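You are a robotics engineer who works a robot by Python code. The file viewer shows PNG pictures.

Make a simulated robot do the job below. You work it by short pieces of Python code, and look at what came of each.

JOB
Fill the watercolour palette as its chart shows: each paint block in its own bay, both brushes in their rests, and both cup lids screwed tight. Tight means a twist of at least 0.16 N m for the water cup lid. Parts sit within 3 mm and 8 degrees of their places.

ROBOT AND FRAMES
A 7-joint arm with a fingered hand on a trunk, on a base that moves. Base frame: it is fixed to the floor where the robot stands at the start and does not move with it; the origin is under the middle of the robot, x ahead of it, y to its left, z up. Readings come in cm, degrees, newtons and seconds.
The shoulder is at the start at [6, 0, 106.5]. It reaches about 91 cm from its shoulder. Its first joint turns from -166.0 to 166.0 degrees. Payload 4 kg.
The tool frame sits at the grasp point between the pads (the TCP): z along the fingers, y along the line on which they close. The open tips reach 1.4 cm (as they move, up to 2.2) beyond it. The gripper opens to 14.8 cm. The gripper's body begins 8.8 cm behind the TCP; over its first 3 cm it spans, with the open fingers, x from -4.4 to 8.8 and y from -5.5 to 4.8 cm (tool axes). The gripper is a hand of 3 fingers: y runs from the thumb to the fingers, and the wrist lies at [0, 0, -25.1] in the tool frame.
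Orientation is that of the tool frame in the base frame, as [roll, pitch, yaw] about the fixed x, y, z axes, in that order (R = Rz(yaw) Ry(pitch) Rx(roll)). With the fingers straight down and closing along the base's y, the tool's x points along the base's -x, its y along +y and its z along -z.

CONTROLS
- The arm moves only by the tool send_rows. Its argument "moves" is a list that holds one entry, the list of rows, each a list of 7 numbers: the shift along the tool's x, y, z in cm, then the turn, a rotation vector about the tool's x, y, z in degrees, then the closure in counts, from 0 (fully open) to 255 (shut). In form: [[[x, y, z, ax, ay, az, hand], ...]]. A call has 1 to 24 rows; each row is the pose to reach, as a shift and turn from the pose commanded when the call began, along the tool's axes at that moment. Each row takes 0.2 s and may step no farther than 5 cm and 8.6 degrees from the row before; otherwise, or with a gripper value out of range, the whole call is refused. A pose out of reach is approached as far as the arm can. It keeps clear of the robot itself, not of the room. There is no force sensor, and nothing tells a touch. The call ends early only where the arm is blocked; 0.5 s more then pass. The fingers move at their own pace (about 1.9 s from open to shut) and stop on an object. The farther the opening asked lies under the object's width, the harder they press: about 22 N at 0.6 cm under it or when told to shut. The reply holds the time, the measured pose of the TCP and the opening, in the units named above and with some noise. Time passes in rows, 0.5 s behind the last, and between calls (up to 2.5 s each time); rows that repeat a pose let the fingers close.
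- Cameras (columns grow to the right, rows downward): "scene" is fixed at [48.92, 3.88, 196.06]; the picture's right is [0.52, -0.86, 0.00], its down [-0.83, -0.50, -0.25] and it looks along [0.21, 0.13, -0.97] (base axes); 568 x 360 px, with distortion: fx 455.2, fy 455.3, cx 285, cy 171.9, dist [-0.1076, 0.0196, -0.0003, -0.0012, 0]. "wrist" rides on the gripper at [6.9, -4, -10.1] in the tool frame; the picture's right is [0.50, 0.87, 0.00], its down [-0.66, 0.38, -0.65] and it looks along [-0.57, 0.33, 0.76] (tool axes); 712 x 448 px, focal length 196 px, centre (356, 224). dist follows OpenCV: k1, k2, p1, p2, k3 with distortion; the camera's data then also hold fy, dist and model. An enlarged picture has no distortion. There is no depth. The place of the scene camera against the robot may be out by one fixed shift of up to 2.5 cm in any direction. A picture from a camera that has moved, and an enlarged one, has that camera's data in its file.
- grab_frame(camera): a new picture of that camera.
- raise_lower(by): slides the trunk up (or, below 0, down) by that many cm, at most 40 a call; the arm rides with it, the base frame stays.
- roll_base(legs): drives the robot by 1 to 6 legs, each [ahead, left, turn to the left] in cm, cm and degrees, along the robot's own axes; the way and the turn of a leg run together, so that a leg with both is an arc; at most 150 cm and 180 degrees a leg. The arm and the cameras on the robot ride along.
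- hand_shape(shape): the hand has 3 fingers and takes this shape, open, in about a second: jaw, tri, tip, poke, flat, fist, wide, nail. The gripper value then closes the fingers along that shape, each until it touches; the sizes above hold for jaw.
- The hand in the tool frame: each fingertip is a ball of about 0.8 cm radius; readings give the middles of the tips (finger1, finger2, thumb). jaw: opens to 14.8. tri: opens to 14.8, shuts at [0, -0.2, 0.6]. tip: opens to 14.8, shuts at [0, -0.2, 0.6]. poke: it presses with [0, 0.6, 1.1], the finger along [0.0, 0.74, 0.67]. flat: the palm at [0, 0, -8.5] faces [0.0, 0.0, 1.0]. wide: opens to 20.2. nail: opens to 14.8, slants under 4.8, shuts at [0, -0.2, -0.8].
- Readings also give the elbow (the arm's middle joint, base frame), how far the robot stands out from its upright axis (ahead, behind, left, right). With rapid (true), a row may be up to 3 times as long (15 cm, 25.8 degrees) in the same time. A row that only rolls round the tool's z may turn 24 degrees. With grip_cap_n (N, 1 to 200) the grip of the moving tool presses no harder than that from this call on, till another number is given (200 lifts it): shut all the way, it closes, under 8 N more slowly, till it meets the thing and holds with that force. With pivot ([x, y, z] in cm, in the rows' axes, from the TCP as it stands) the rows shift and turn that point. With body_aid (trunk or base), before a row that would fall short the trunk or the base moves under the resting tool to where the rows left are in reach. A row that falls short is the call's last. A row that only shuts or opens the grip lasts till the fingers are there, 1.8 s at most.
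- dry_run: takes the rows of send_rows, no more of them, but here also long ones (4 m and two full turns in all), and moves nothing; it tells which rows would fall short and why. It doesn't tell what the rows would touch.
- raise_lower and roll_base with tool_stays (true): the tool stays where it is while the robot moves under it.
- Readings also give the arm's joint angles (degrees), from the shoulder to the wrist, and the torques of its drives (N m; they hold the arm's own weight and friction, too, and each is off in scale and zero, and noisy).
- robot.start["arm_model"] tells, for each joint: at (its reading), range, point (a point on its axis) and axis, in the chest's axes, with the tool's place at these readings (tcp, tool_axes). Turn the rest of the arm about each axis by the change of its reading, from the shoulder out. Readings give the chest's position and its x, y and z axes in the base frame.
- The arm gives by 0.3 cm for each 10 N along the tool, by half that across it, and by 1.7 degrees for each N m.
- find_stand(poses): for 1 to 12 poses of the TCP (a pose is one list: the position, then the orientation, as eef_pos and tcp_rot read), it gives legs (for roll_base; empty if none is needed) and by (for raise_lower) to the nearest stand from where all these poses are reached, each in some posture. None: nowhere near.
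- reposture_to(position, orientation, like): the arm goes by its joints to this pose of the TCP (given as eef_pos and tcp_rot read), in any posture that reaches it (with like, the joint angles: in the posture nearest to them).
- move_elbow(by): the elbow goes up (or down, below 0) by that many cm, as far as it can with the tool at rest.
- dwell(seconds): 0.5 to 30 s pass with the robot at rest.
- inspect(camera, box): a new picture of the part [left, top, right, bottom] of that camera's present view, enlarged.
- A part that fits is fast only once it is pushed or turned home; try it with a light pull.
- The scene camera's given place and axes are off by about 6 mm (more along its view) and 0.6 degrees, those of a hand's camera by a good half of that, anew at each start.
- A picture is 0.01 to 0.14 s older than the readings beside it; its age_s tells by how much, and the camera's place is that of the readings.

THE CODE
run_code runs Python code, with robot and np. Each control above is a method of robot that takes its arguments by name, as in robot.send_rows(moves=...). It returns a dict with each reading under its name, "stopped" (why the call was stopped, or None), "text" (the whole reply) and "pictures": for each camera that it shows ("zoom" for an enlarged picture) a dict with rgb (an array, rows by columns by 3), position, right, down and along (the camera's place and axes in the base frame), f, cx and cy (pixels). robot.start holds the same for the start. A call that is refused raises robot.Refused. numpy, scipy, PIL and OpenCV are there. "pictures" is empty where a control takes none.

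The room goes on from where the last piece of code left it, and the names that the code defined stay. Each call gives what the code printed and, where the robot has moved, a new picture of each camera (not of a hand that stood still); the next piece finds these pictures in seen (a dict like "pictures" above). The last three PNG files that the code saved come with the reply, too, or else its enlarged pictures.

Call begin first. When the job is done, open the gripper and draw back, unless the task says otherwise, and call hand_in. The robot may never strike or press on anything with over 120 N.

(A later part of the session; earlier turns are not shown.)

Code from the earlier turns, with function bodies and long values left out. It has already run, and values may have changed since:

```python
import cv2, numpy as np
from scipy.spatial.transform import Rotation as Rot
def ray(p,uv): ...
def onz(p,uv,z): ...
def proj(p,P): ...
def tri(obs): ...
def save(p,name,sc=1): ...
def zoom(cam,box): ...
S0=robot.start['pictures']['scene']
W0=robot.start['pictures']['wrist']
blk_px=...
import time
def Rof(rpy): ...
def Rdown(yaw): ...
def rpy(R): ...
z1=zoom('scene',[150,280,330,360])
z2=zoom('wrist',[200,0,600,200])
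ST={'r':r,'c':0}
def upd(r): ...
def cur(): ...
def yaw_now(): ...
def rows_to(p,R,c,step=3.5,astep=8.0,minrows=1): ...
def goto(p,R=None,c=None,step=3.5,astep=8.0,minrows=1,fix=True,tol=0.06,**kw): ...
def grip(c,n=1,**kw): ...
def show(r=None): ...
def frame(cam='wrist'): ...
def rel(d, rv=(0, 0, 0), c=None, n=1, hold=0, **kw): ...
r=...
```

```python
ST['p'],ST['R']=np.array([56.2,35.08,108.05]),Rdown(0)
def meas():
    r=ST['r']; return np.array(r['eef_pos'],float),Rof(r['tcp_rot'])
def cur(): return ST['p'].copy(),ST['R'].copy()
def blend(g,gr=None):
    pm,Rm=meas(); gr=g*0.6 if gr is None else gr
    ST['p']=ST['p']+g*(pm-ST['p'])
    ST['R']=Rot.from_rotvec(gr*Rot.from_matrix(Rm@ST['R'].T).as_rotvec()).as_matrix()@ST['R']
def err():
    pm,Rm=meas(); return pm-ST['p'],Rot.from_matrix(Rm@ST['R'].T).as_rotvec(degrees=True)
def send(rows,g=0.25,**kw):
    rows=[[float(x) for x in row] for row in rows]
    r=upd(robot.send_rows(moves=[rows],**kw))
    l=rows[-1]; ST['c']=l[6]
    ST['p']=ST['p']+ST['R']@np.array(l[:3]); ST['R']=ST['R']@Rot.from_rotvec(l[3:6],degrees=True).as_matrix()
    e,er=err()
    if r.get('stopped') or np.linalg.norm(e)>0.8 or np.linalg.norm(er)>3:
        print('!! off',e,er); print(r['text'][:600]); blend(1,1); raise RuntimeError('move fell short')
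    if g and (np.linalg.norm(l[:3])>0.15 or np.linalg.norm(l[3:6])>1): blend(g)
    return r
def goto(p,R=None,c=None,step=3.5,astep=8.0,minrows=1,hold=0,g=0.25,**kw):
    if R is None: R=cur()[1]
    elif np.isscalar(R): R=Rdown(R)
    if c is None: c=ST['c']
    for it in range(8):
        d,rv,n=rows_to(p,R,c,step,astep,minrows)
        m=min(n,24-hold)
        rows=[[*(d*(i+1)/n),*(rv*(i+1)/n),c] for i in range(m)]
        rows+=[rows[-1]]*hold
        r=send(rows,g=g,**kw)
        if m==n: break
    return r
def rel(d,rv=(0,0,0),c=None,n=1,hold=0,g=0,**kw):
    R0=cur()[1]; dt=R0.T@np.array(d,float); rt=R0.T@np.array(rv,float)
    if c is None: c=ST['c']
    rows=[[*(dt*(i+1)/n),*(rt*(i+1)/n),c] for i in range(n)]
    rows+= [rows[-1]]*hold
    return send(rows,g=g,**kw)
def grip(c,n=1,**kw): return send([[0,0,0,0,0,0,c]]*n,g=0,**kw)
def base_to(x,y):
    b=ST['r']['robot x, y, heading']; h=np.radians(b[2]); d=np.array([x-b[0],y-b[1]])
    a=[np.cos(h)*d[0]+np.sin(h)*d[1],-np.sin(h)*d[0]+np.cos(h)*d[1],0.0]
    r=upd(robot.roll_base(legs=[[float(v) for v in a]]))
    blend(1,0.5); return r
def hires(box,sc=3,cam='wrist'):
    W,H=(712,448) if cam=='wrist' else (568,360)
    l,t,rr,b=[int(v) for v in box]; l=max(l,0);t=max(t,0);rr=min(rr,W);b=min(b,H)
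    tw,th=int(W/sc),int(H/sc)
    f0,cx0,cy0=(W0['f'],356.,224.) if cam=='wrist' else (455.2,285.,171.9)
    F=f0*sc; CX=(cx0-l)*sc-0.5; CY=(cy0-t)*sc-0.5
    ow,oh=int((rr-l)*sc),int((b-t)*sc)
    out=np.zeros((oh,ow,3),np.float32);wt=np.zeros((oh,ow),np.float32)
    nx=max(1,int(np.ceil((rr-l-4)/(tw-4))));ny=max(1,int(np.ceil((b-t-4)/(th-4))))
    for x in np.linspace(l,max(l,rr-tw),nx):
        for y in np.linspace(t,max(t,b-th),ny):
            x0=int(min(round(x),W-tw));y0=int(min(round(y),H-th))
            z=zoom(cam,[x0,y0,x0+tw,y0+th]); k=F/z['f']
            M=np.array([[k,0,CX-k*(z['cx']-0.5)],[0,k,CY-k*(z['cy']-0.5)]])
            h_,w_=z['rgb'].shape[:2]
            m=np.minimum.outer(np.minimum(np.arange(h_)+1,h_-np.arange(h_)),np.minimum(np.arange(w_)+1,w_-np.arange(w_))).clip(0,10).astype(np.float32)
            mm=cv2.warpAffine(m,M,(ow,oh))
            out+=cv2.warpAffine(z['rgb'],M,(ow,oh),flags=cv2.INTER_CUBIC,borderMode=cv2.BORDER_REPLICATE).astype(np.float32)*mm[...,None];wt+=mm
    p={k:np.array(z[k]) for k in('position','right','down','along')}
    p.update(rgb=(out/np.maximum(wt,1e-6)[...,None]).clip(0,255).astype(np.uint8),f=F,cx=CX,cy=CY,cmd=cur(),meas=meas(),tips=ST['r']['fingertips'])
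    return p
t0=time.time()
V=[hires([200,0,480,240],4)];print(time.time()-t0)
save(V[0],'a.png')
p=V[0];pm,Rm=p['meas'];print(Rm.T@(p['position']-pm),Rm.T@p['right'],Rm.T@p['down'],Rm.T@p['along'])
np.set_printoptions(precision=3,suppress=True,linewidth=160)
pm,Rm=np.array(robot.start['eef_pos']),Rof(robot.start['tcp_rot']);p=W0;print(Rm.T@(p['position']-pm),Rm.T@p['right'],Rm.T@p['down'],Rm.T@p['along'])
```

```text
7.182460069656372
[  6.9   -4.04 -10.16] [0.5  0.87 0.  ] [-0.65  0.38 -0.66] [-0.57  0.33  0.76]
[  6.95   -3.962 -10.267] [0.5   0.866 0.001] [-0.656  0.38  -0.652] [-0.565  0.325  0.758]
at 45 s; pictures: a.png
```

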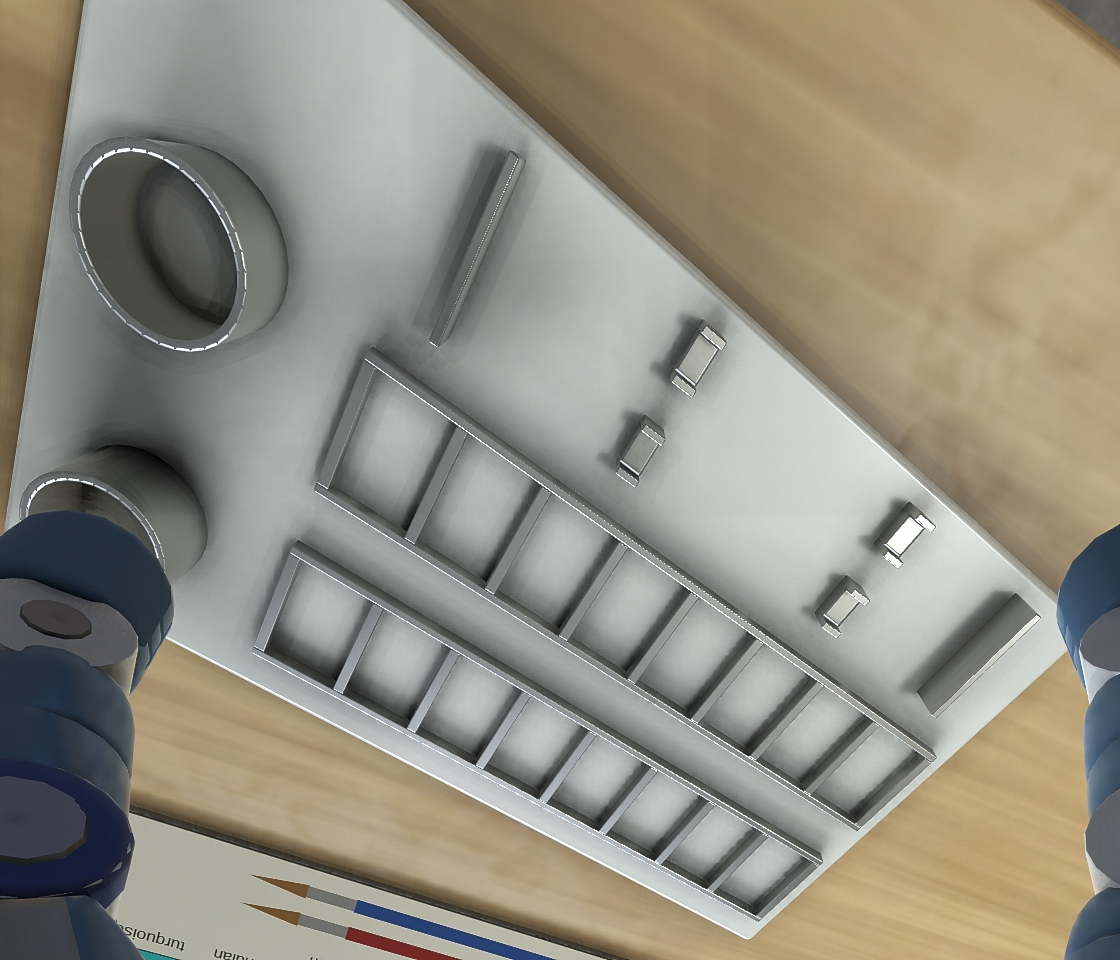

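```python
for pos,yw in [((59,35,104),60),((60,36,102),-60),((60,33,104),-120),((58,35,102),-180),((59,37,104),-240)]:
    if yw==-60: goto((60,36,104),0)
    goto(pos,yw); print(err())
    V.append(hires([170,0,540,260],3))
show()
save(V[1],'a.png');save(V[3],'b.png');save(V[4],'c.png')
```

```text
(array([-0.075,  0.023,  0.105]), array([-0.116, -0.031,  0.085]))
(array([0.105, 0.03 , 0.06 ]), array([ 0.054, -0.263,  0.   ]))
(array([-0.037, -0.068,  0.008]), array([-0.054, -0.263, -0.085]))
(array([-0.098,  0.09 , -0.008]), array([-0.17 , -0.085, -0.255]))
(array([0.03 , 0.068, 0.052]), array([ 0.201, -0.179, -0.17 ]))
pos [59.04, 37.09, 104.07] rot [-179.7, 0.1, -60.2] yaw 120.0 open 14.79 tips [[7.11, 4.12, 0.66], [-7.08, 4.13, 0.52], [0.02, -8.23, 0.55]] q [-69.3, 41.0, -69.9, 84.3, 38.8, 81.1, 148.6] base [9.15, 15.39, -0.1]
at 57 s; pictures: scene, wrist, a.png, b.png, c.png
```

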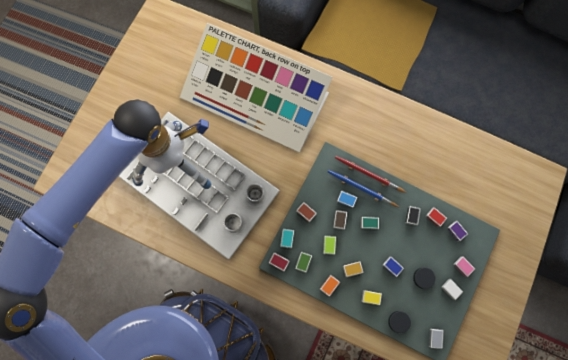

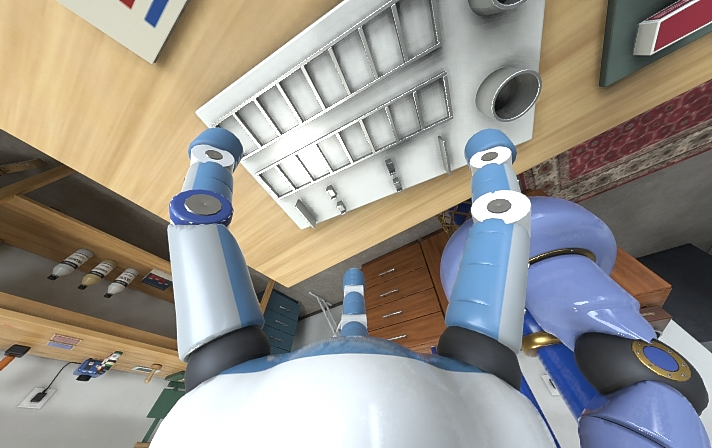

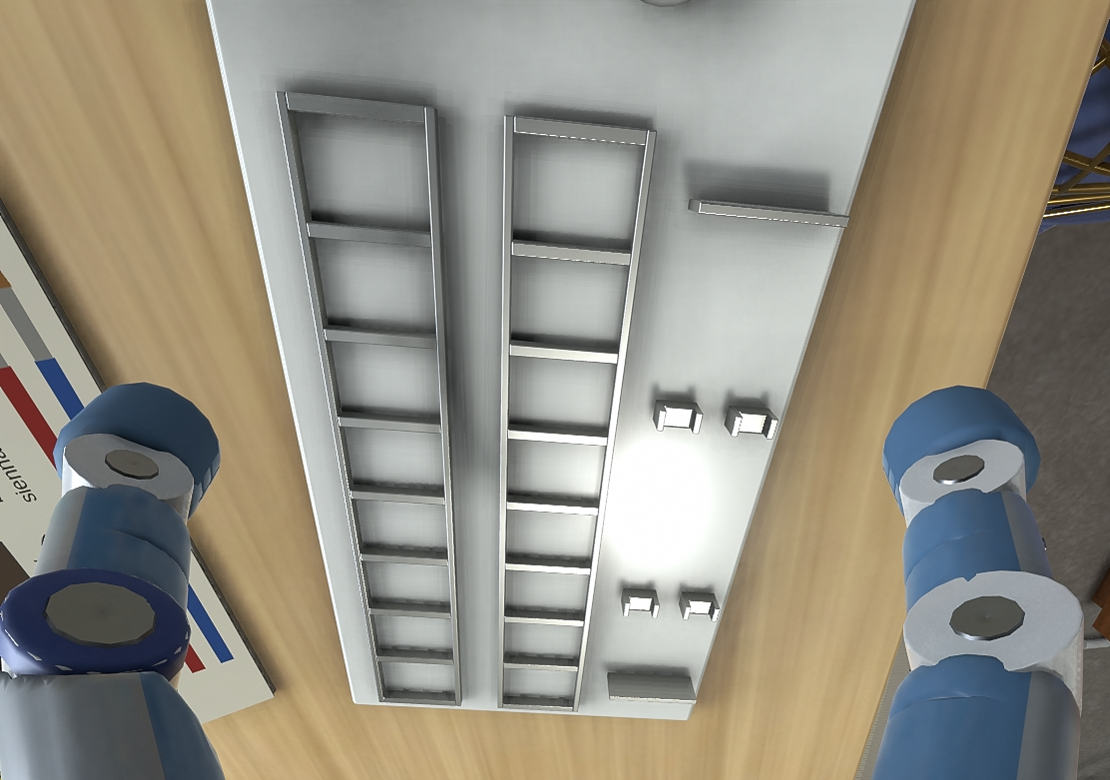

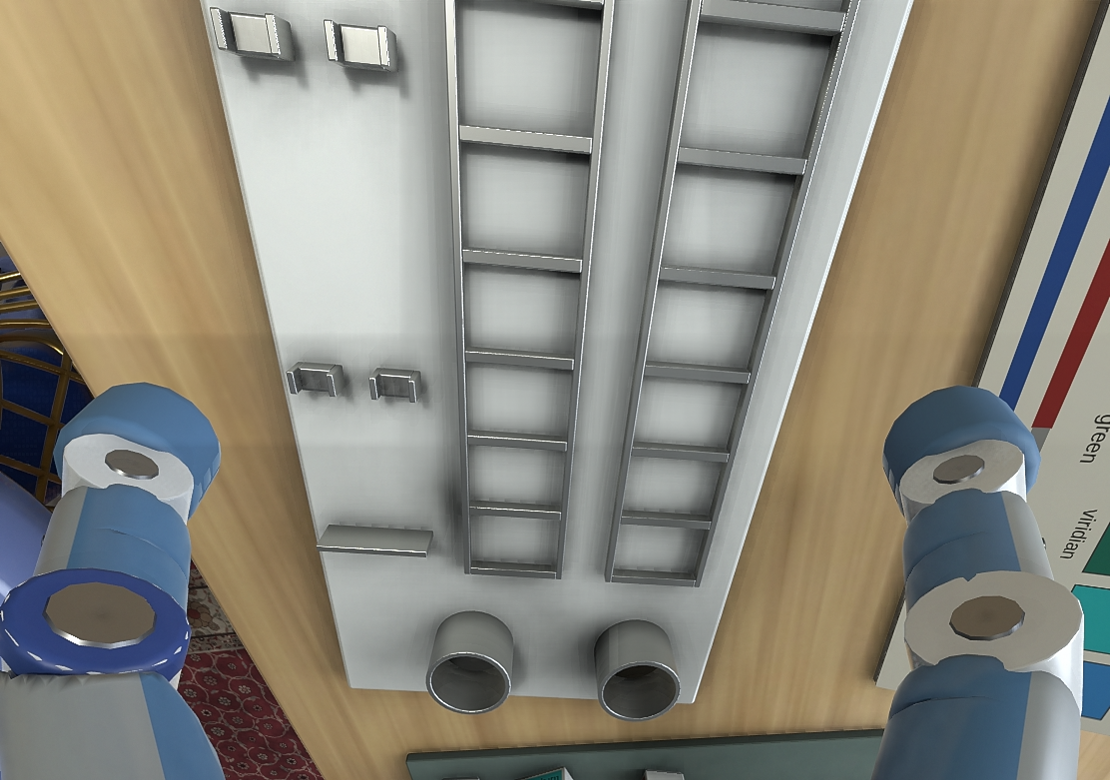

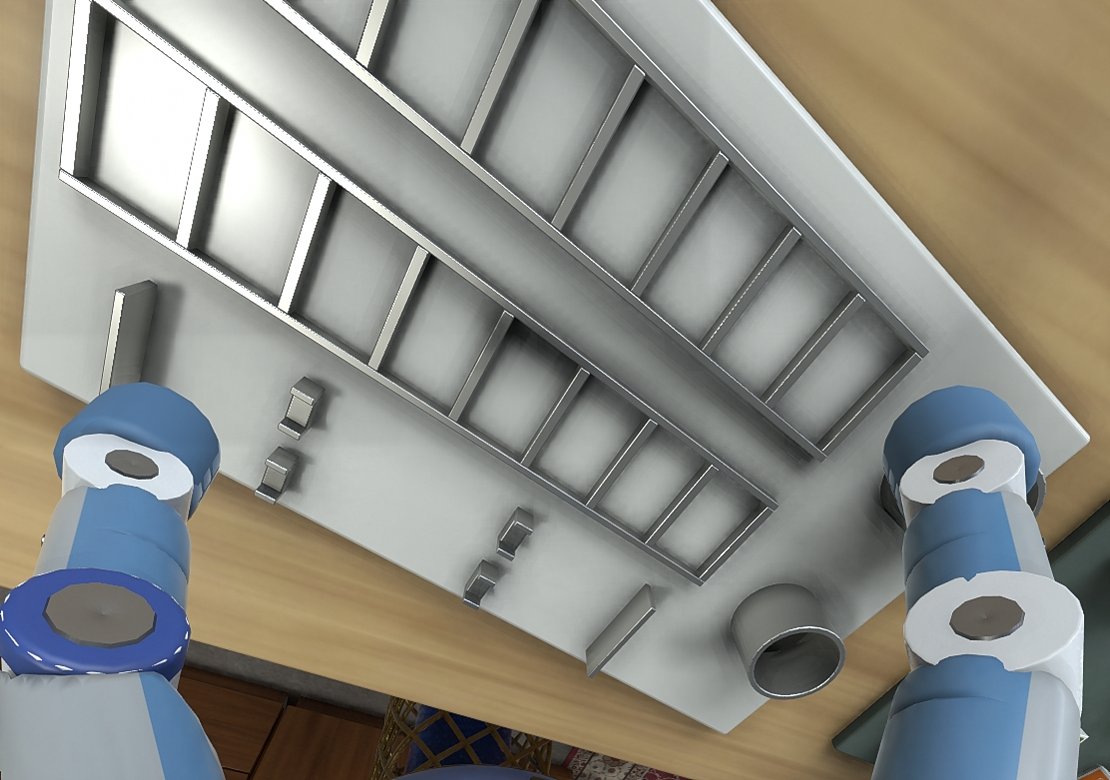

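```python
save(V[2],'a.png');save(V[5],'b.png')
```

```text
at 57 s; pictures: a.png, b.png
```

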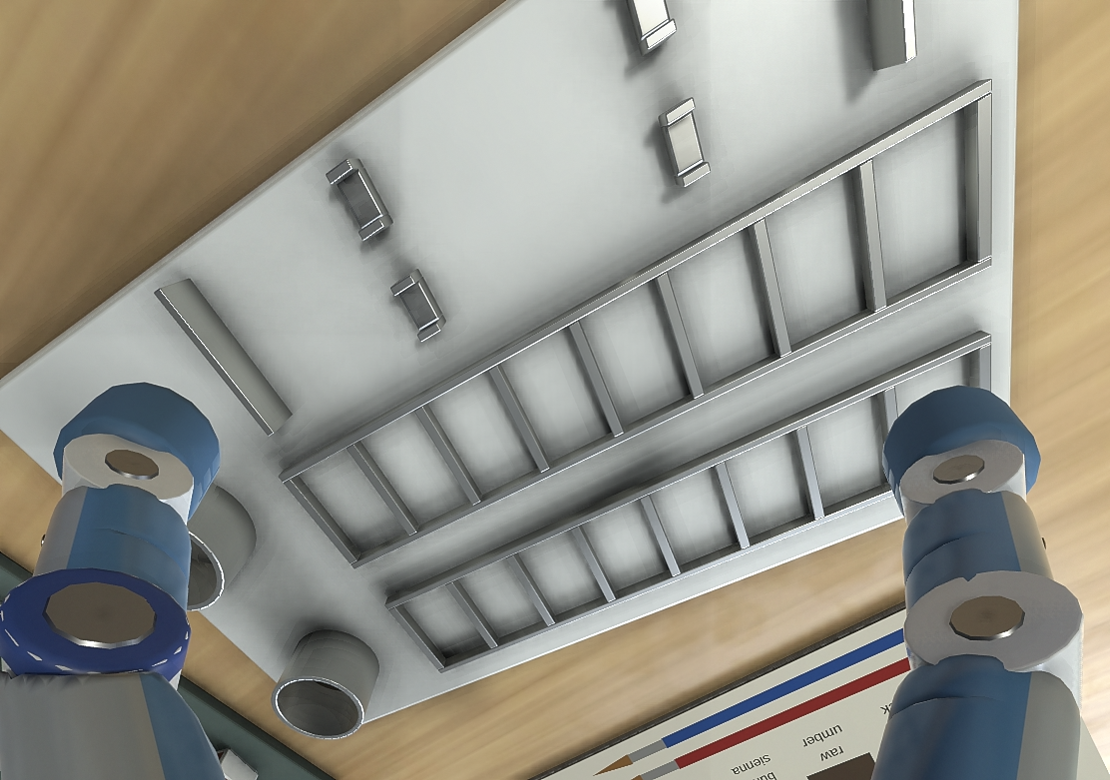

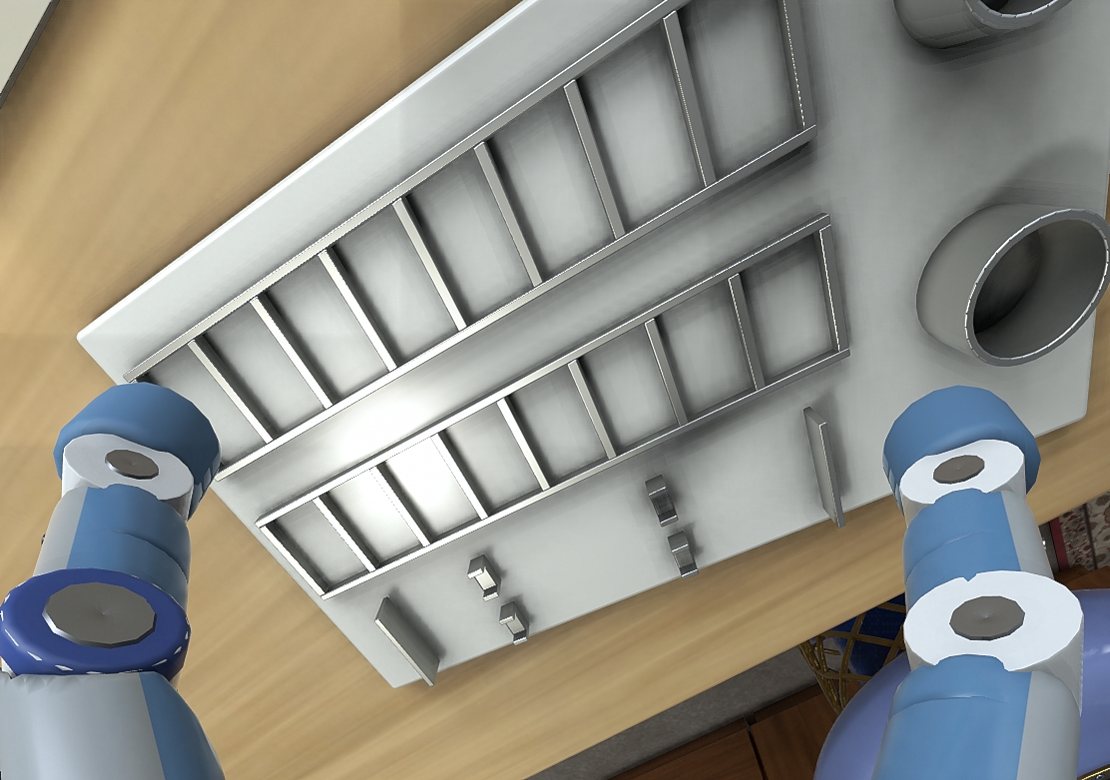

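```python
from scipy.optimize import least_squares
OBS={0:dict(Fnr=(372,348),Ffr=(315,488),Fnl=(936,758),Ffl=(858,829),Bnr=(297,541),Bfr=(253,650),Bnl=(823,861),Bfl=(759,919),Pfl=(750,938)),
1:dict(Bfr=(277,93),Bnr=(437,108),Ffr=(505,116),Fnr=(656,131),Bfl=(381,701),Bnl=(461,705),Ffl=(499,708),Fnl=(578,711),Pfl=(354,703),Pnl=(688,719)),
2:dict(Fnr=(279,477),Ffr=(356,567),Fnl=(991,80),Ffl=(991,264),Bnr=(386,602),Bfr=(443,671),Bnl=(990,336)),
3:dict(Fnr=(466,574),Ffr=(562,578),Bnr=(606,581),Bfr=(699,586),Pnr=(351,687),Pfr=(692,703)),
4:dict(Fnl=(59,179),Fnr=(701,584),Ffr=(778,505),Bnr=(821,460),Bfr=(929,351),Pnl=(21,366),Pnr=(727,734),Pfr=(1089,438)),
5:dict(Bnr=(816,134),Ffr=(829,214),Fnr=(849,353),Ffl=(256,524),Fnl=(324,599),Bnl=(217,480),Bfl=(124,377),Pfl=(78,335),Pnl=(394,688),Pnr=(1086,415))}
names=sorted({k for o in OBS.values() for k in o})
X0={k:tri([(V[i],o[k]) for i,o in OBS.items() if k in o]) for k in names}
for k in names: print(k,X0[k][0],np.round(X0[k][1],2))
for p in V:
    pm,Rm=p['meas'];pc,Rc=p['cmd'];print(Rm.T@(p['position']-pm),Rc.T@(p['position']-pc),Rc.T@p['along'])
def orth(M):
    u,s,vt=np.linalg.svd(M);return u@vt
HE0_t=np.array([6.92,-4.0,-10.15]);HE0_R=orth(np.array([[0.5,0.866,0],[-0.656,0.379,-0.653],[-0.5655,0.3265,0.7574]]).T)
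def camof(p,pose,t,R):
    q=dict(p);Rc=pose[1]@R
    q.update(position=pose[0]+pose[1]@t,right=Rc[:,0],down=Rc[:,1],along=Rc[:,2]);return q
def ba(key,sp=0.06,sr=0.12):
    def unpack(x):
        t=HE0_t+x[:3];R=Rot.from_rotvec(x[3:6],degrees=True).as_matrix()@HE0_R
        cams=[]
        for i in range(len(OBS)):
            d=x[6+6*i:12+6*i]
            if key=='given':
                Rg=orth(np.stack([V[i]['right'],V[i]['down'],V[i]['along']],1))@HE0_R.T; pp=V[i]['position']-Rg@HE0_t; RR=Rg
            else: pp,RR=V[i][key]
            cams.append(camof(V[i],(pp+d[:3],Rot.from_rotvec(d[3:],degrees=True).as_matrix()@RR),t,R))
        return t,R,cams,dict(zip(names,x[6+6*len(OBS):].reshape(-1,3)))
    def f(x):
        t,R,cams,X=unpack(x);res=[x[:3]/0.35,x[3:6]/0.4]
        for i,o in OBS.items():
            d=x[6+6*i:12+6*i];res+=[d[:3]/sp,d[3:]/sr]
            res.append(((proj(cams[i],[X[k] for k in o])-np.array(list(o.values())))/0.8).ravel())
        return np.concatenate(res)
    x0=np.concatenate([np.zeros(6+6*len(OBS))]+[X0[k][0] for k in names])
    s=least_squares(f,x0,loss='soft_l1');print(key,s.cost,s.x[:6]);print(s.x[6:6+6*len(OBS)].reshape(-1,6))
    return unpack(s.x)
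for key in ['meas','given','cmd']: out=ba(key)
for k in names: print(k,out[3][k])
```

```text
Bfl [68.803 50.064 90.095] [0.19 0.06 0.24]
Bfr [66.974 25.433 89.96 ] [0.25 0.17 0.04 0.2  0.18]
Bnl [64.316 50.369 90.052] [0.13 0.04 0.15 0.25]
Bnr [62.406 25.782 89.831] [0.18 0.09 0.13 0.13 0.15 0.22]
Ffl [62.117 50.528 90.095] [0.14 0.08 0.15 0.23]
Ffr [60.311 25.971 89.982] [0.28 0.15 0.13 0.14 0.2  0.19]
Fnl [57.639 50.91  90.084] [0.19 0.11 0.17 0.25 0.15]
Fnr [55.786 26.296 89.988] [0.16 0.12 0.22 0.14 0.19 0.23]
Pfl [70.696 50.944 89.273] [0.14 0.07 0.14]
Pfr [68.189 15.944 87.976] [0.1 0.1]
Pnl [50.796 52.763 88.998] [0.21 0.16 0.07]
Pnr [48.254 18.4   89.094] [0.12 0.01 0.11]
[  6.897  -4.042 -10.163] [  6.88  -4.   -10.15] [-0.572  0.328  0.752]
[  6.933  -3.96  -10.051] [  6.93   -3.879 -10.172] [-0.565  0.326  0.758]
[  6.964  -4.08  -10.094] [  6.953  -4.019 -10.125] [-0.569  0.328  0.754]
[  6.912  -4.025 -10.069] [  6.826  -4.058 -10.069] [-0.565  0.328  0.757]
[  6.947  -3.891 -10.132] [  6.852  -3.98  -10.123] [-0.566  0.325  0.757]
[  6.84   -3.858 -10.052] [  6.823  -3.852 -10.111] [-0.568  0.321  0.758]
meas 30.26336970209396 [ 0.237 -0.103  0.    -0.472 -0.116  0.197]
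[[ 0.054 -0.011  0.087  0.032 -0.07   0.079]
 [ 0.025  0.02  -0.019  0.011  0.019 -0.054]
 [-0.065  0.001 -0.013 -0.019  0.005 -0.118]
 [-0.005  0.065 -0.011  0.057  0.052  0.047]
 [ 0.029 -0.06  -0.01  -0.071 -0.026  0.014]
 [-0.055 -0.011  0.002 -0.011 -0.01  -0.006]]
given 26.536792170131523 [ 0.158 -0.075 -0.003 -0.417 -0.033  0.008]
[[-0.003  0.002 -0.02   0.02   0.037  0.079]
 [ 0.033  0.015  0.012  0.033 -0.002 -0.025]
 [-0.008  0.021 -0.004  0.002 -0.034 -0.079]
 [-0.005  0.01   0.014  0.002  0.042  0.037]
 [-0.032 -0.023 -0.033 -0.046  0.021  0.005]
 [ 0.016 -0.028  0.03  -0.013 -0.068 -0.016]]
cmd 32.21730058862759 [ 0.095 -0.058  0.012 -0.543 -0.177  0.022]
[[ 0.188  0.     0.03   0.037 -0.089  0.092]
 [-0.04  -0.052  0.012 -0.066  0.094  0.086]
 [ 0.005  0.009  0.004 -0.002 -0.04  -0.111]
 [-0.013  0.061 -0.021  0.064  0.065  0.04 ]
 [-0.022 -0.025 -0.036 -0.121  0.019 -0.098]
 [ 0.006  0.01   0.008  0.056 -0.073 -0.026]]
Bfl [68.756 50.172 89.989]
Bfr [67.005 25.452 89.948]
Bnl [64.27  50.427 90.087]
Bnr [62.435 25.752 89.784]
Ffl [62.057 50.584 90.144]
Ffr [60.329 25.933 89.964]
Fnl [57.582 50.91  90.156]
Fnr [55.785 26.253 89.975]
Pfl [70.606 50.945 89.24 ]
Pfr [68.22  16.455 88.685]
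Pnl [50.827 52.48  89.271]
Pnr [48.274 18.162 89.223]
at 57 s; pictures: none, as the robot has not moved
```

```python
HE_t,HE_R,_,_=ba('given')
def toolof(p):
    Rg=orth(np.stack([p['right'],p['down'],p['along']],1))@HE0_R.T
    return np.array(p['position'])-Rg@HE0_t,Rg
def cal(p):
    if 'raw' not in p: p=dict(p);p['raw']=toolof(p)
    return camof(p,p['raw'],HE_t,HE_R)
def look(box=(170,0,540,260),sc=3): return cal(hires(box,sc))
V=[cal(p) for p in V]
goto((59,35,105),-120);goto((57,30,105),0);show();print(ST['r']['elbow'])
print(upd(robot.move_elbow(by=10))['elbow']);show()
goto((58,5,104),0);show()
base_to(10,0);show()
goto((60,2,101),0);show()
M=[look((100,0,612,260),3)]
save(M[0],'a.png')
```

```text
given 26.536792170131523 [ 0.158 -0.075 -0.003 -0.417 -0.033  0.008]
[[-0.003  0.002 -0.02   0.02   0.037  0.079]
 [ 0.033  0.015  0.012  0.033 -0.002 -0.025]
 [-0.008  0.021 -0.004  0.002 -0.034 -0.079]
 [-0.005  0.01   0.014  0.002  0.042  0.037]
 [-0.032 -0.023 -0.033 -0.046  0.021  0.005]
 [ 0.016 -0.028  0.03  -0.013 -0.068 -0.016]]
pos [56.95, 29.99, 105.0] rot [179.9, -0.1, -179.5] yaw 0.1 open 14.79 tips [[7.11, 4.12, 0.66], [-7.08, 4.13, 0.52], [0.02, -8.23, 0.55]] q [-38.2, 17.3, -23.4, 94.0, 7.3, 70.3, -77.1] base [9.15, 15.39, -0.1]
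[26.11, 22.14, 137.59]
[26.11, 22.14, 137.59]
pos [56.95, 29.99, 105.0] rot [179.8, -0.1, -179.8] yaw 0.1 open 14.79 tips [[7.11, 4.12, 0.66], [-7.08, 4.13, 0.52], [0.02, -8.23, 0.55]] q [-38.3, 17.3, -23.5, 94.0, 7.3, 70.3, -76.9] base [9.15, 15.39, -0.1]
pos [58.01, 4.99, 104.0] rot [179.7, -0.2, -179.8] yaw 0.0 open 14.79 tips [[7.11, 4.12, 0.66], [-7.08, 4.13, 0.52], [0.02, -8.23, 0.55]] q [-13.1, 18.6, -33.1, 95.8, 10.9, 69.0, -112.8] base [9.15, 15.39, -0.1]
pos [58.97, -10.35, 104.05] rot [179.8, -0.1, -179.8] yaw 0.1 open 14.79 tips [[7.11, 4.12, 0.66], [-7.08, 4.13, 0.52], [0.02, -8.23, 0.55]] q [-13.2, 18.5, -33.2, 96.0, 10.7, 68.9, -112.7] base [9.8, -0.18, 0.0]
pos [59.83, 2.14, 100.93] rot [179.8, -0.1, -179.8] yaw 0.0 open 14.79 tips [[7.11, 4.12, 0.66], [-7.08, 4.13, 0.52], [0.02, -8.23, 0.55]] q [-24.6, 19.2, -27.1, 99.4, 9.7, 63.8, -95.7] base [9.8, -0.13, 0.0]
at 70 s; pictures: scene, wrist, a.png
```

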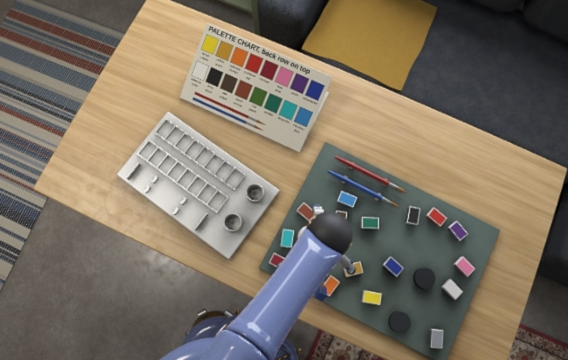

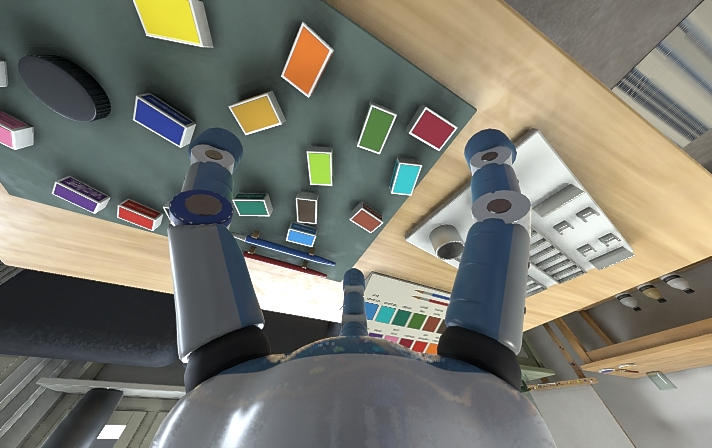

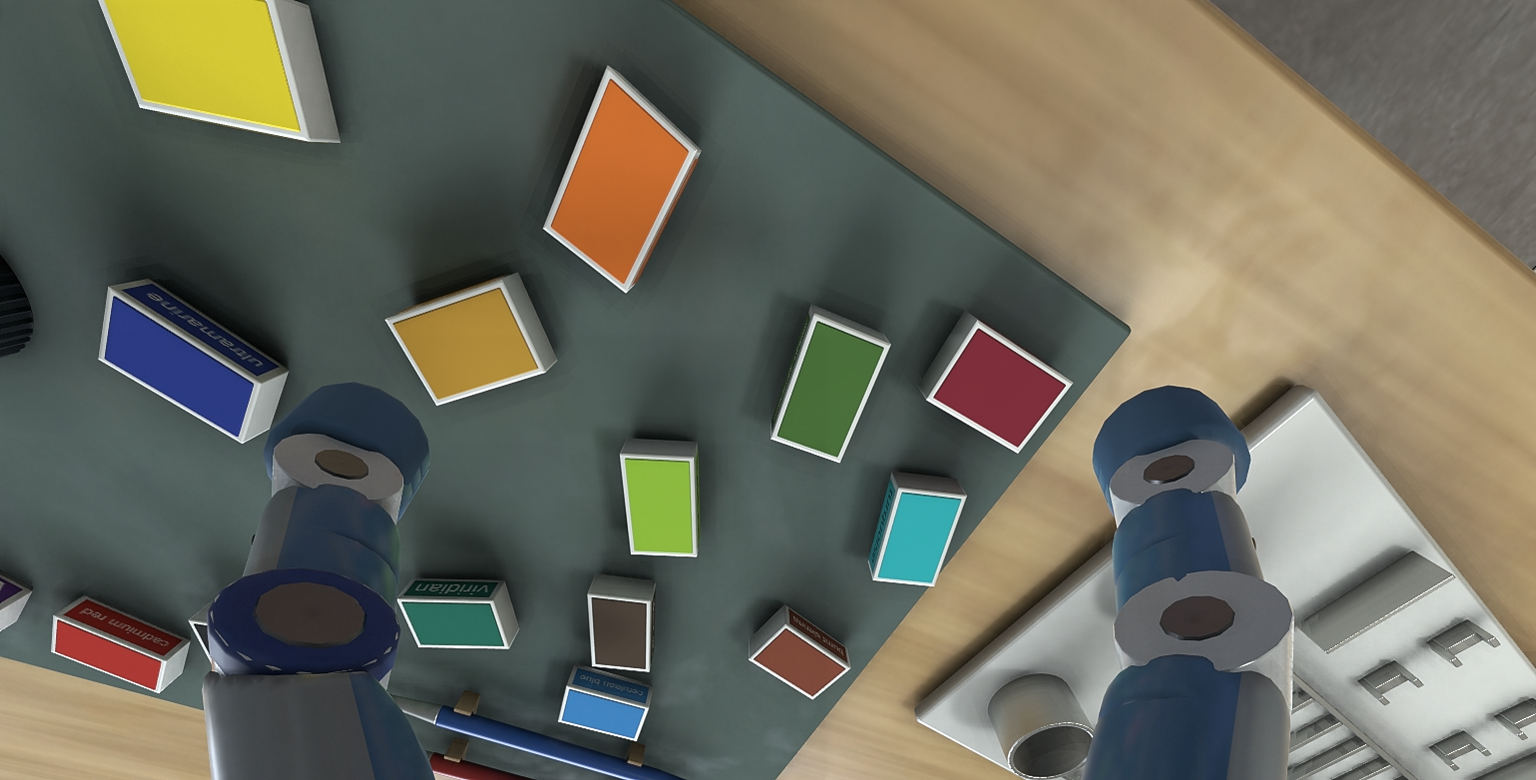

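```python
goto((64,-2,101),-110);M.append(look((100,0,612,260),3))
goto((63,-16,101),-90);M.append(look((100,0,612,260),3))
goto((65,-12,101),-10);M.append(look((100,0,612,260),3))
show()
save(M[1],'a.png');save(M[2],'b.png');save(M[3],'c.png')
```

```text
pos [64.96, -11.92, 101.0] rot [-179.7, 0.0, 170.2] yaw -10.0 open 14.79 tips [[7.11, 4.12, 0.66], [-7.08, 4.13, 0.52], [0.02, -8.23, 0.55]] q [-4.6, 30.0, -26.6, 83.7, 13.6, 69.5, -103.8] base [9.8, -0.13, 0.0]
at 77 s; pictures: scene, wrist, a.png, b.png, c.png
```

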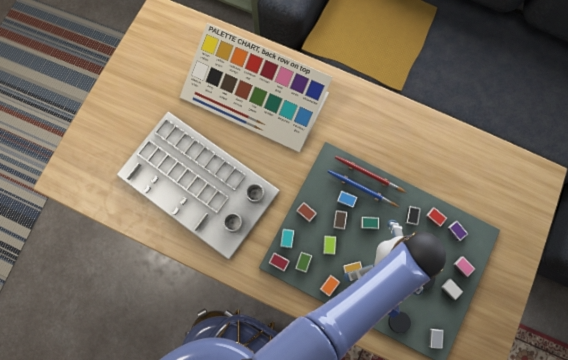

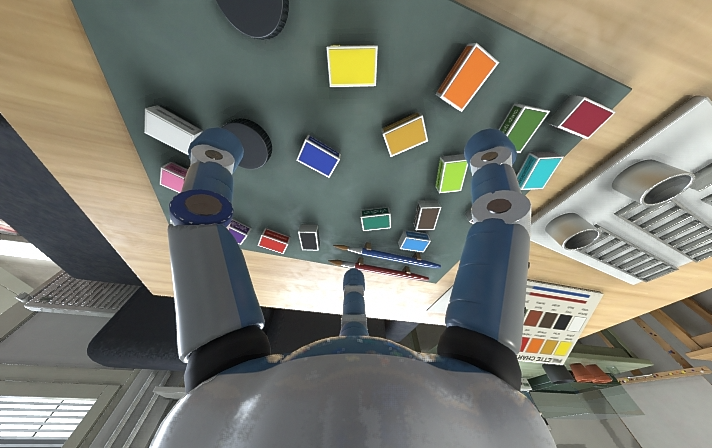

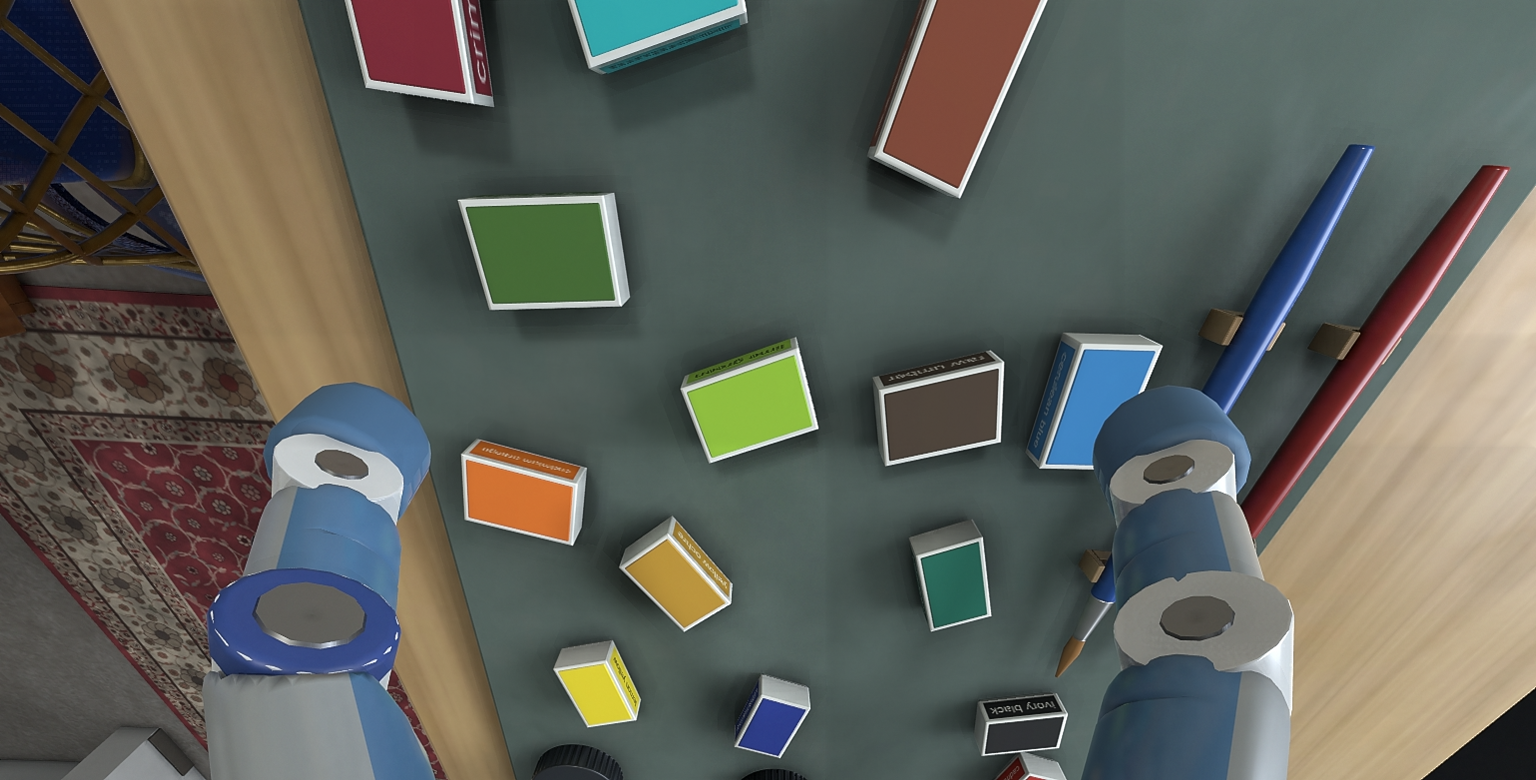

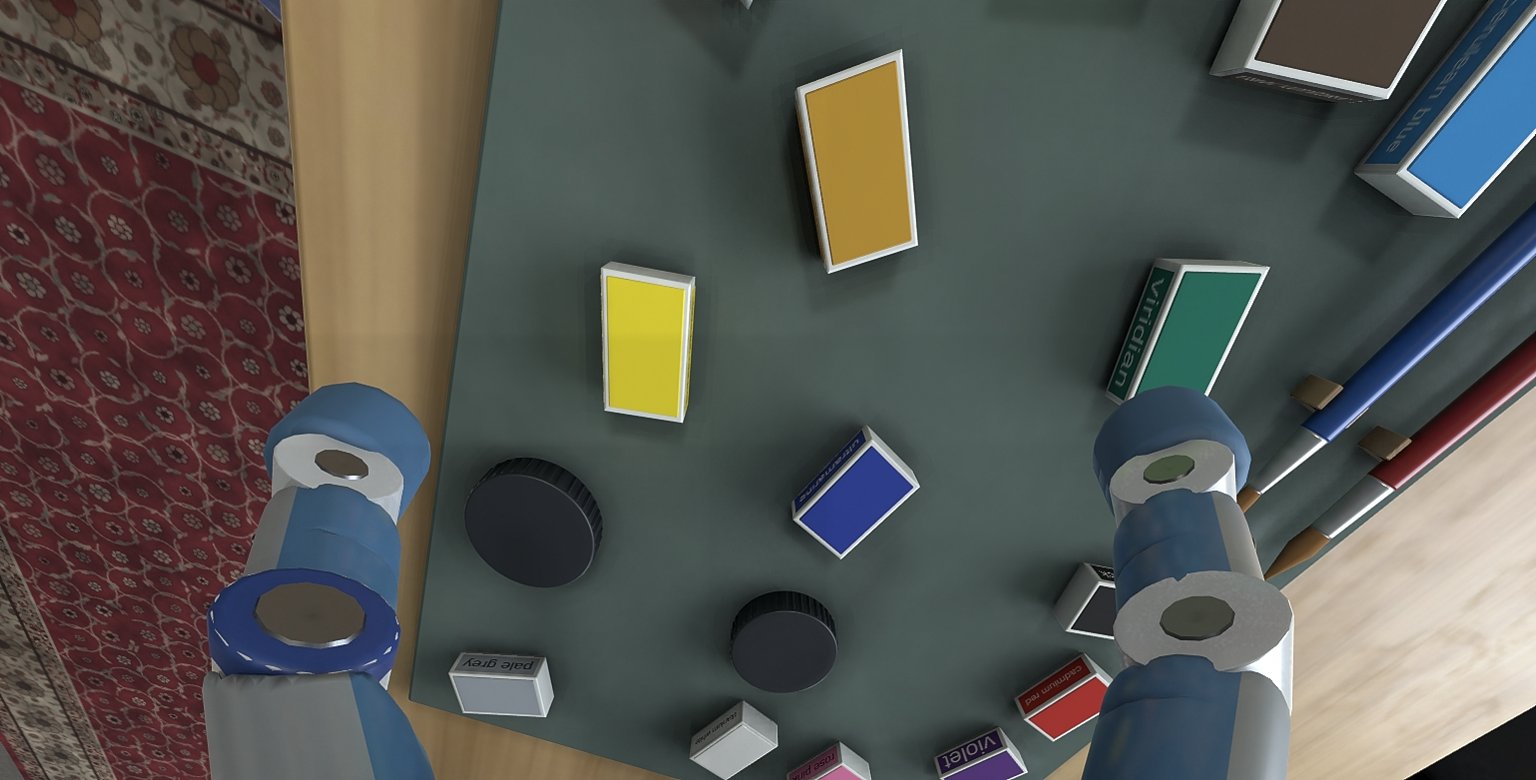

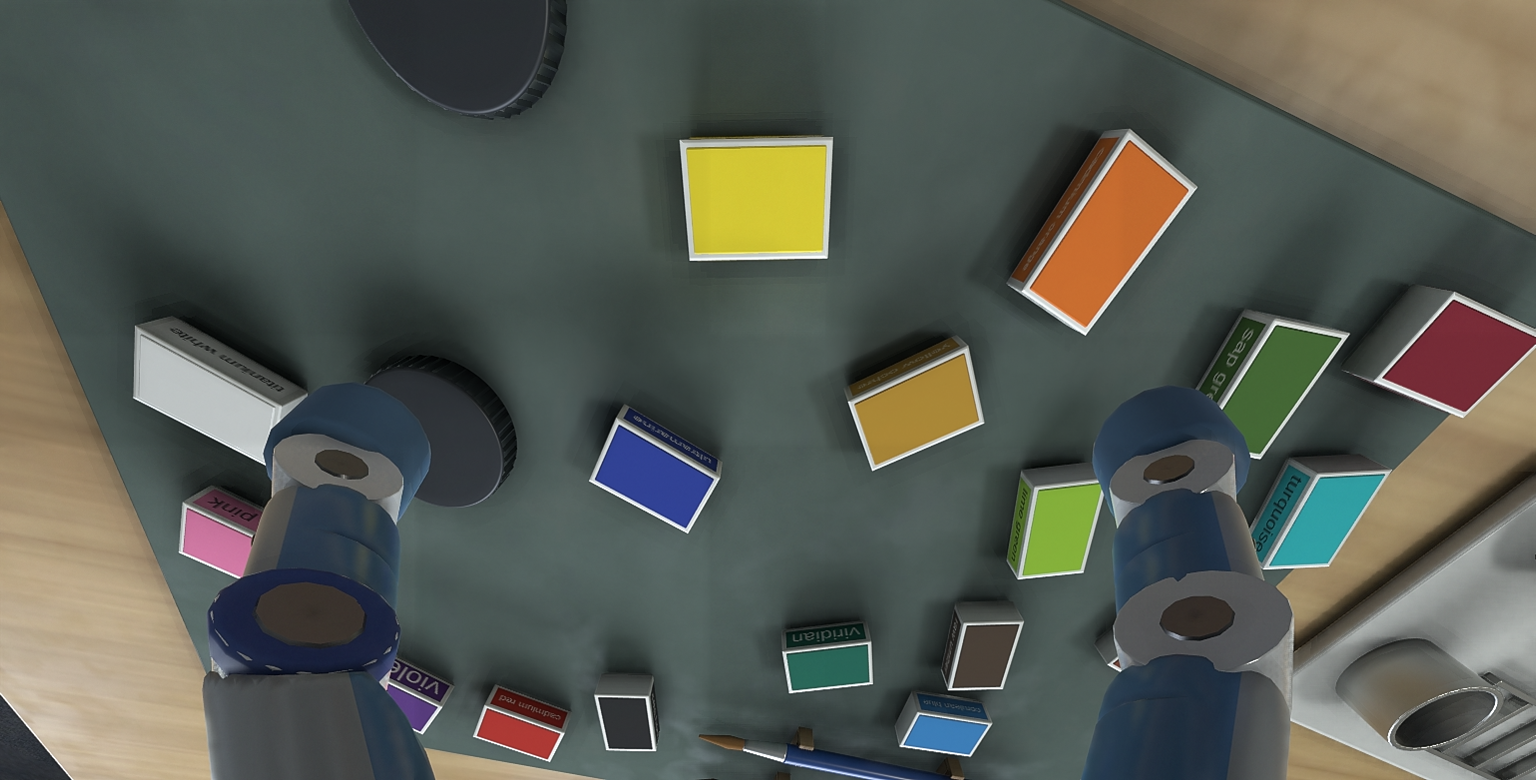

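```python
def rectify(p,c,z,half=4,res=0.02,yaw=0):
    hx,hy=(half,half) if np.isscalar(half) else half
    us=np.arange(-hx,hx,res)+res/2;vs=np.arange(-hy,hy,res)+res/2
    U,Vv=np.meshgrid(us,vs); a=np.radians(yaw)
    ex=np.array([np.cos(a),np.sin(a)]);ey=np.array([-np.sin(a),np.cos(a)])
    # picture right = -ey, picture down = -ex  (as seen from the robot)
    XY=np.array(c[:2])-U[...,None]*ey-Vv[...,None]*ex
    P=np.concatenate([XY,np.full(U.shape+(1,),z)],2)
    uv=proj(p,P.reshape(-1,3)).reshape(U.shape+(2,)).astype(np.float32)
    return cv2.remap(p['rgb'],uv[...,0],uv[...,1],cv2.INTER_CUBIC),XY
def paintpts(p,c,z):
    im,XY=rectify(p,c,z,3.6,0.02); im=cv2.GaussianBlur(im,(0,0),1.0).astype(float); n=im.shape[0]//2
    col=np.median(im[n-10:n+10,n-10:n+10].reshape(-1,3),0)
    d=np.linalg.norm(im-col,axis=2)
    thr=0.4*np.linalg.norm(col-np.array([205,205,205.]))
    m=(d<thr).astype(np.uint8); m=cv2.morphologyEx(m,cv2.MORPH_OPEN,np.ones((5,5)))
    _,lab=cv2.connectedComponents(m,connectivity=4)
    if lab[n,n]==0: return None,col
    m=(lab==lab[n,n]).astype(np.uint8)
    cs=max(cv2.findContours(m,cv2.RETR_EXTERNAL,cv2.CHAIN_APPROX_NONE)[0],key=len)[:,0]
    return XY[cs[:,1],cs[:,0]],col
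def fitrect(P):
    (cx,cy),(w,h),a=cv2.minAreaRect((P*100).astype(np.float32))
    if w<h: w,h,a=h,w,a+90
    def f(x):
        a=np.radians(x[2]);Q=(P-x[:2])@np.array([[np.cos(a),-np.sin(a)],[np.sin(a),np.cos(a)]])
        return np.maximum(abs(Q[:,0])-x[3]/2,abs(Q[:,1])-x[4]/2)
    s=least_squares(f,[cx/100,cy/100,a,w/100,h/100],loss='soft_l1',f_scale=0.02)
    x=s.x;x[2]=(x[2]+90)%180-90
    return x,np.sqrt(np.mean(s.fun**2))
B={k:onz(S0,v,90.5)[0] for k,v in blk_px.items()}
for k in ['ochre','orange','ultra','lemon','sap','umber','viridian']:
    for z in [90.3,90.7]:
        for i,p in enumerate(M):
            try:
                P,col=paintpts(p,B[k],z); x,e=fitrect(P)
                if e<0.04: print(k,z,i,x,round(e,3))
            except Exception as ex: pass
```

```text
ochre 90.3 0 [ 61.51   -7.861 -44.611   3.702   2.251] 0.011
ochre 90.3 1 [ 61.282  -7.891 -44.96    3.669   2.257] 0.01
ochre 90.3 2 [ 61.512  -7.848 -45.041   3.69    2.277] 0.004
ochre 90.3 3 [ 61.386  -7.644 -44.871   3.676   2.241] 0.007
ochre 90.7 0 [ 61.346  -7.754 -44.597   3.633   2.209] 0.011
ochre 90.7 1 [ 61.304  -7.62  -44.952   3.598   2.218] 0.01
ochre 90.7 2 [ 61.462  -7.868 -45.028   3.619   2.234] 0.004
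ochre 90.7 3 [ 61.301  -7.781 -44.841   3.609   2.197] 0.009
orange 90.3 0 [55.491 -5.146 -6.32   3.687  2.279] 0.006
orange 90.3 1 [55.288 -5.172 -6.379  3.669  2.268] 0.006
orange 90.3 2 [ 54.857  -4.465 -90.      7.18    7.18 ] 0.0
orange 90.3 3 [55.364 -4.948 -6.333  3.674  2.277] 0.006
orange 90.7 0 [55.443 -5.087 -6.327  3.616  2.235] 0.006
orange 90.7 1 [55.429 -4.957 -6.398  3.598  2.224] 0.006
orange 90.7 2 [ 54.857  -4.465 -90.      7.18    7.18 ] 0.0
orange 90.7 3 [55.397 -5.136 -6.312  3.601  2.232] 0.006
ultra 90.3 0 [ 66.891 -15.688  78.645   3.703   2.301] 0.006
ultra 90.3 1 [ 66.646 -15.676  78.565   3.676   2.27 ] 0.007
ultra 90.3 2 [ 66.889 -15.665  78.601   3.687   2.286] 0.006
ultra 90.3 3 [ 66.748 -15.463  78.69    3.673   2.274] 0.006
ultra 90.7 0 [ 66.624 -15.427  78.651   3.631   2.257] 0.006
ultra 90.7 1 [ 66.568 -15.258  78.572   3.603   2.226] 0.007
ultra 90.7 2 [ 66.737 -15.535  78.59    3.616   2.243] 0.006
ultra 90.7 3 [ 66.563 -15.448  78.686   3.601   2.229] 0.006
lemon 90.3 1 [ 57.896 -14.82  -68.852   3.646   2.219] 0.007
lemon 90.3 2 [ 58.128 -14.783 -68.774   3.678   2.235] 0.007
lemon 90.3 3 [ 58.011 -14.602 -68.697   3.671   2.235] 0.006
lemon 90.7 1 [ 57.986 -14.419 -68.873   3.576   2.177] 0.007
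lemon 90.7 2 [ 58.146 -14.671 -68.777   3.606   2.192] 0.007
lemon 90.7 3 [ 57.994 -14.604 -68.705   3.6     2.191] 0.007
sap 90.3 0 [56.939  2.787 11.158  3.686  2.275] 0.006
sap 90.3 1 [56.737  2.741 11.102  3.681  2.274] 0.006
sap 90.3 2 [ 56.281   3.236 -90.      7.18    7.18 ] 0.0
sap 90.7 0 [56.862  2.694 11.143  3.613  2.231] 0.006
sap 90.7 1 [56.851  2.804 11.094  3.609  2.23 ] 0.006
sap 90.7 2 [ 56.281   3.236 -90.      7.18    7.18 ] 0.0
umber 90.3 0 [69.927  0.447 22.001  3.69   2.269] 0.007
umber 90.3 1 [69.686  0.4   21.97   3.673  2.27 ] 0.006
umber 90.3 2 [ 68.964   0.94  -90.      7.18    7.18 ] 0.0
umber 90.3 3 [69.775  0.65  22.043  3.689  2.276] 0.006
umber 90.7 0 [69.602  0.4   22.002  3.619  2.225] 0.006
umber 90.7 1 [69.55   0.508 21.966  3.602  2.226] 0.006
umber 90.7 2 [ 68.964   0.94  -90.      7.18    7.18 ] 0.0
umber 90.7 3 [69.532  0.356 22.064  3.617  2.232] 0.006
viridian 90.3 0 [ 72.989  -5.996 -61.404   3.69    2.284] 0.006
viridian 90.3 1 [ 72.73   -6.024 -61.482   3.685   2.271] 0.006
viridian 90.3 2 [ 71.965  -5.464 -90.      7.18    7.18 ] 0.0
viridian 90.3 3 [ 72.828  -5.783 -61.376   3.667   2.281] 0.007
viridian 90.7 0 [ 72.605  -5.921 -61.396   3.621   2.24 ] 0.006
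viridian 90.7 1 [ 72.535  -5.792 -61.503   3.613   2.225] 0.006
viridian 90.7 2 [ 71.965  -5.464 -90.      7.18    7.18 ] 0.0
viridian 90.7 3 [ 72.526  -5.954 -61.373   3.596   2.237] 0.006
at 77 s; pictures: none, as the robot has not moved
```

```python
def grid(im,res,step=0.5):
    im=im.copy();h,w=im.shape[:2]
    for k in range(-40,41):
        for (n,ax) in((w,0),(h,1)):
            v=int(round(n/2+k*step/res-0.5))
            if 0<=v<n:
                L=14 if k%2==0 else 7
                if ax==0: im[:L,v]=(255,0,0);im[-L:,v]=(255,0,0)
                else: im[v,:L]=(255,0,0);im[v,-L:]=(255,0,0)
    return im
a,_=rectify(M[3],[57.994,-14.604],90.7,2.5,0.01,-68.7)
b,_=rectify(M[2],[61.462,-7.868],90.7,2.5,0.01,-45.0)
for im in(a,b):
    g=im.astype(float).min(2)
    pr=g[200:300].mean(0);d=np.gradient(pr);print('w',[(round((i-249.5)*0.01,3),int(d[i])) for i in range(1,499) if abs(d[i])>6 and abs(d[i])>=abs(d[i-1]) and abs(d[i])>abs(d[i+1])])
    pr=g[:,200:300].mean(1);d=np.gradient(pr);print('l',[(round((i-249.5)*0.01,3),int(d[i])) for i in range(1,499) if abs(d[i])>6 and abs(d[i])>=abs(d[i-1]) and abs(d[i])>abs(d[i+1])])
save(np.hstack([grid(a,.01),grid(b,.01)]),'a.png')
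# block height from corners
def zof(p,top,bot,ztop):
    T=onz(p,top,ztop)[0];d=ray(p,bot)[0];o=p['position'];s=np.dot(T[:2]-o[:2],d[:2])/np.dot(d[:2],d[:2]);return o[2]+s*d[2]
print(zof(M[0],(258,384),(288,370),90.7),zof(M[0],(243,443),(270,425),90.7),zof(M[0],(302,139),(340,142),90.7),zof(M[2],(1459,218),(1418,216),90.7),zof(M[2],(1394,174),(1355,173),90.7))
print('mat corner',tri([(M[0],(1131,331)),(cal(dict(seen['wrist'])),(631,88))]))
PC=np.array([62.27,38.2]);PY=-4.15
save(np.vstack([grid(rectify(V[i],PC,90.05,(13.5,6.2),0.02,PY)[0],.02) for i in (1,3)]),'b.png')
```

```text
w [(-1.325, -6), (-1.285, 59), (-1.225, -15), (-1.145, -10), (-1.105, -28), (1.075, 8), (1.095, -16), (1.135, 53), (1.225, -16), (1.285, -31), (1.325, -20), (1.355, 8)]
l [(-2.025, -6), (-1.975, 45), (-1.925, -6), (-1.825, -27), (1.825, 26), (1.975, -42)]
w [(-1.345, -6), (-1.295, 58), (-1.245, -12), (-1.135, -28), (1.075, -9), (1.125, 43), (1.175, -6), (1.215, -11), (1.275, -14), (1.385, -9)]
l [(-2.025, -8), (-1.985, 59), (-1.925, -10), (-1.825, -32), (1.785, -7), (1.825, 57), (1.915, -10), (1.975, -58)]
89.0910809073472 89.11888371776001 88.91704502181271 89.3855974478627 89.33843468170838
mat corner (array([50.33 , 11.053, 88.39 ]), [0.09246296808886817, 0.09246296808887546])
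at 77 s; pictures: a.png, b.png
```

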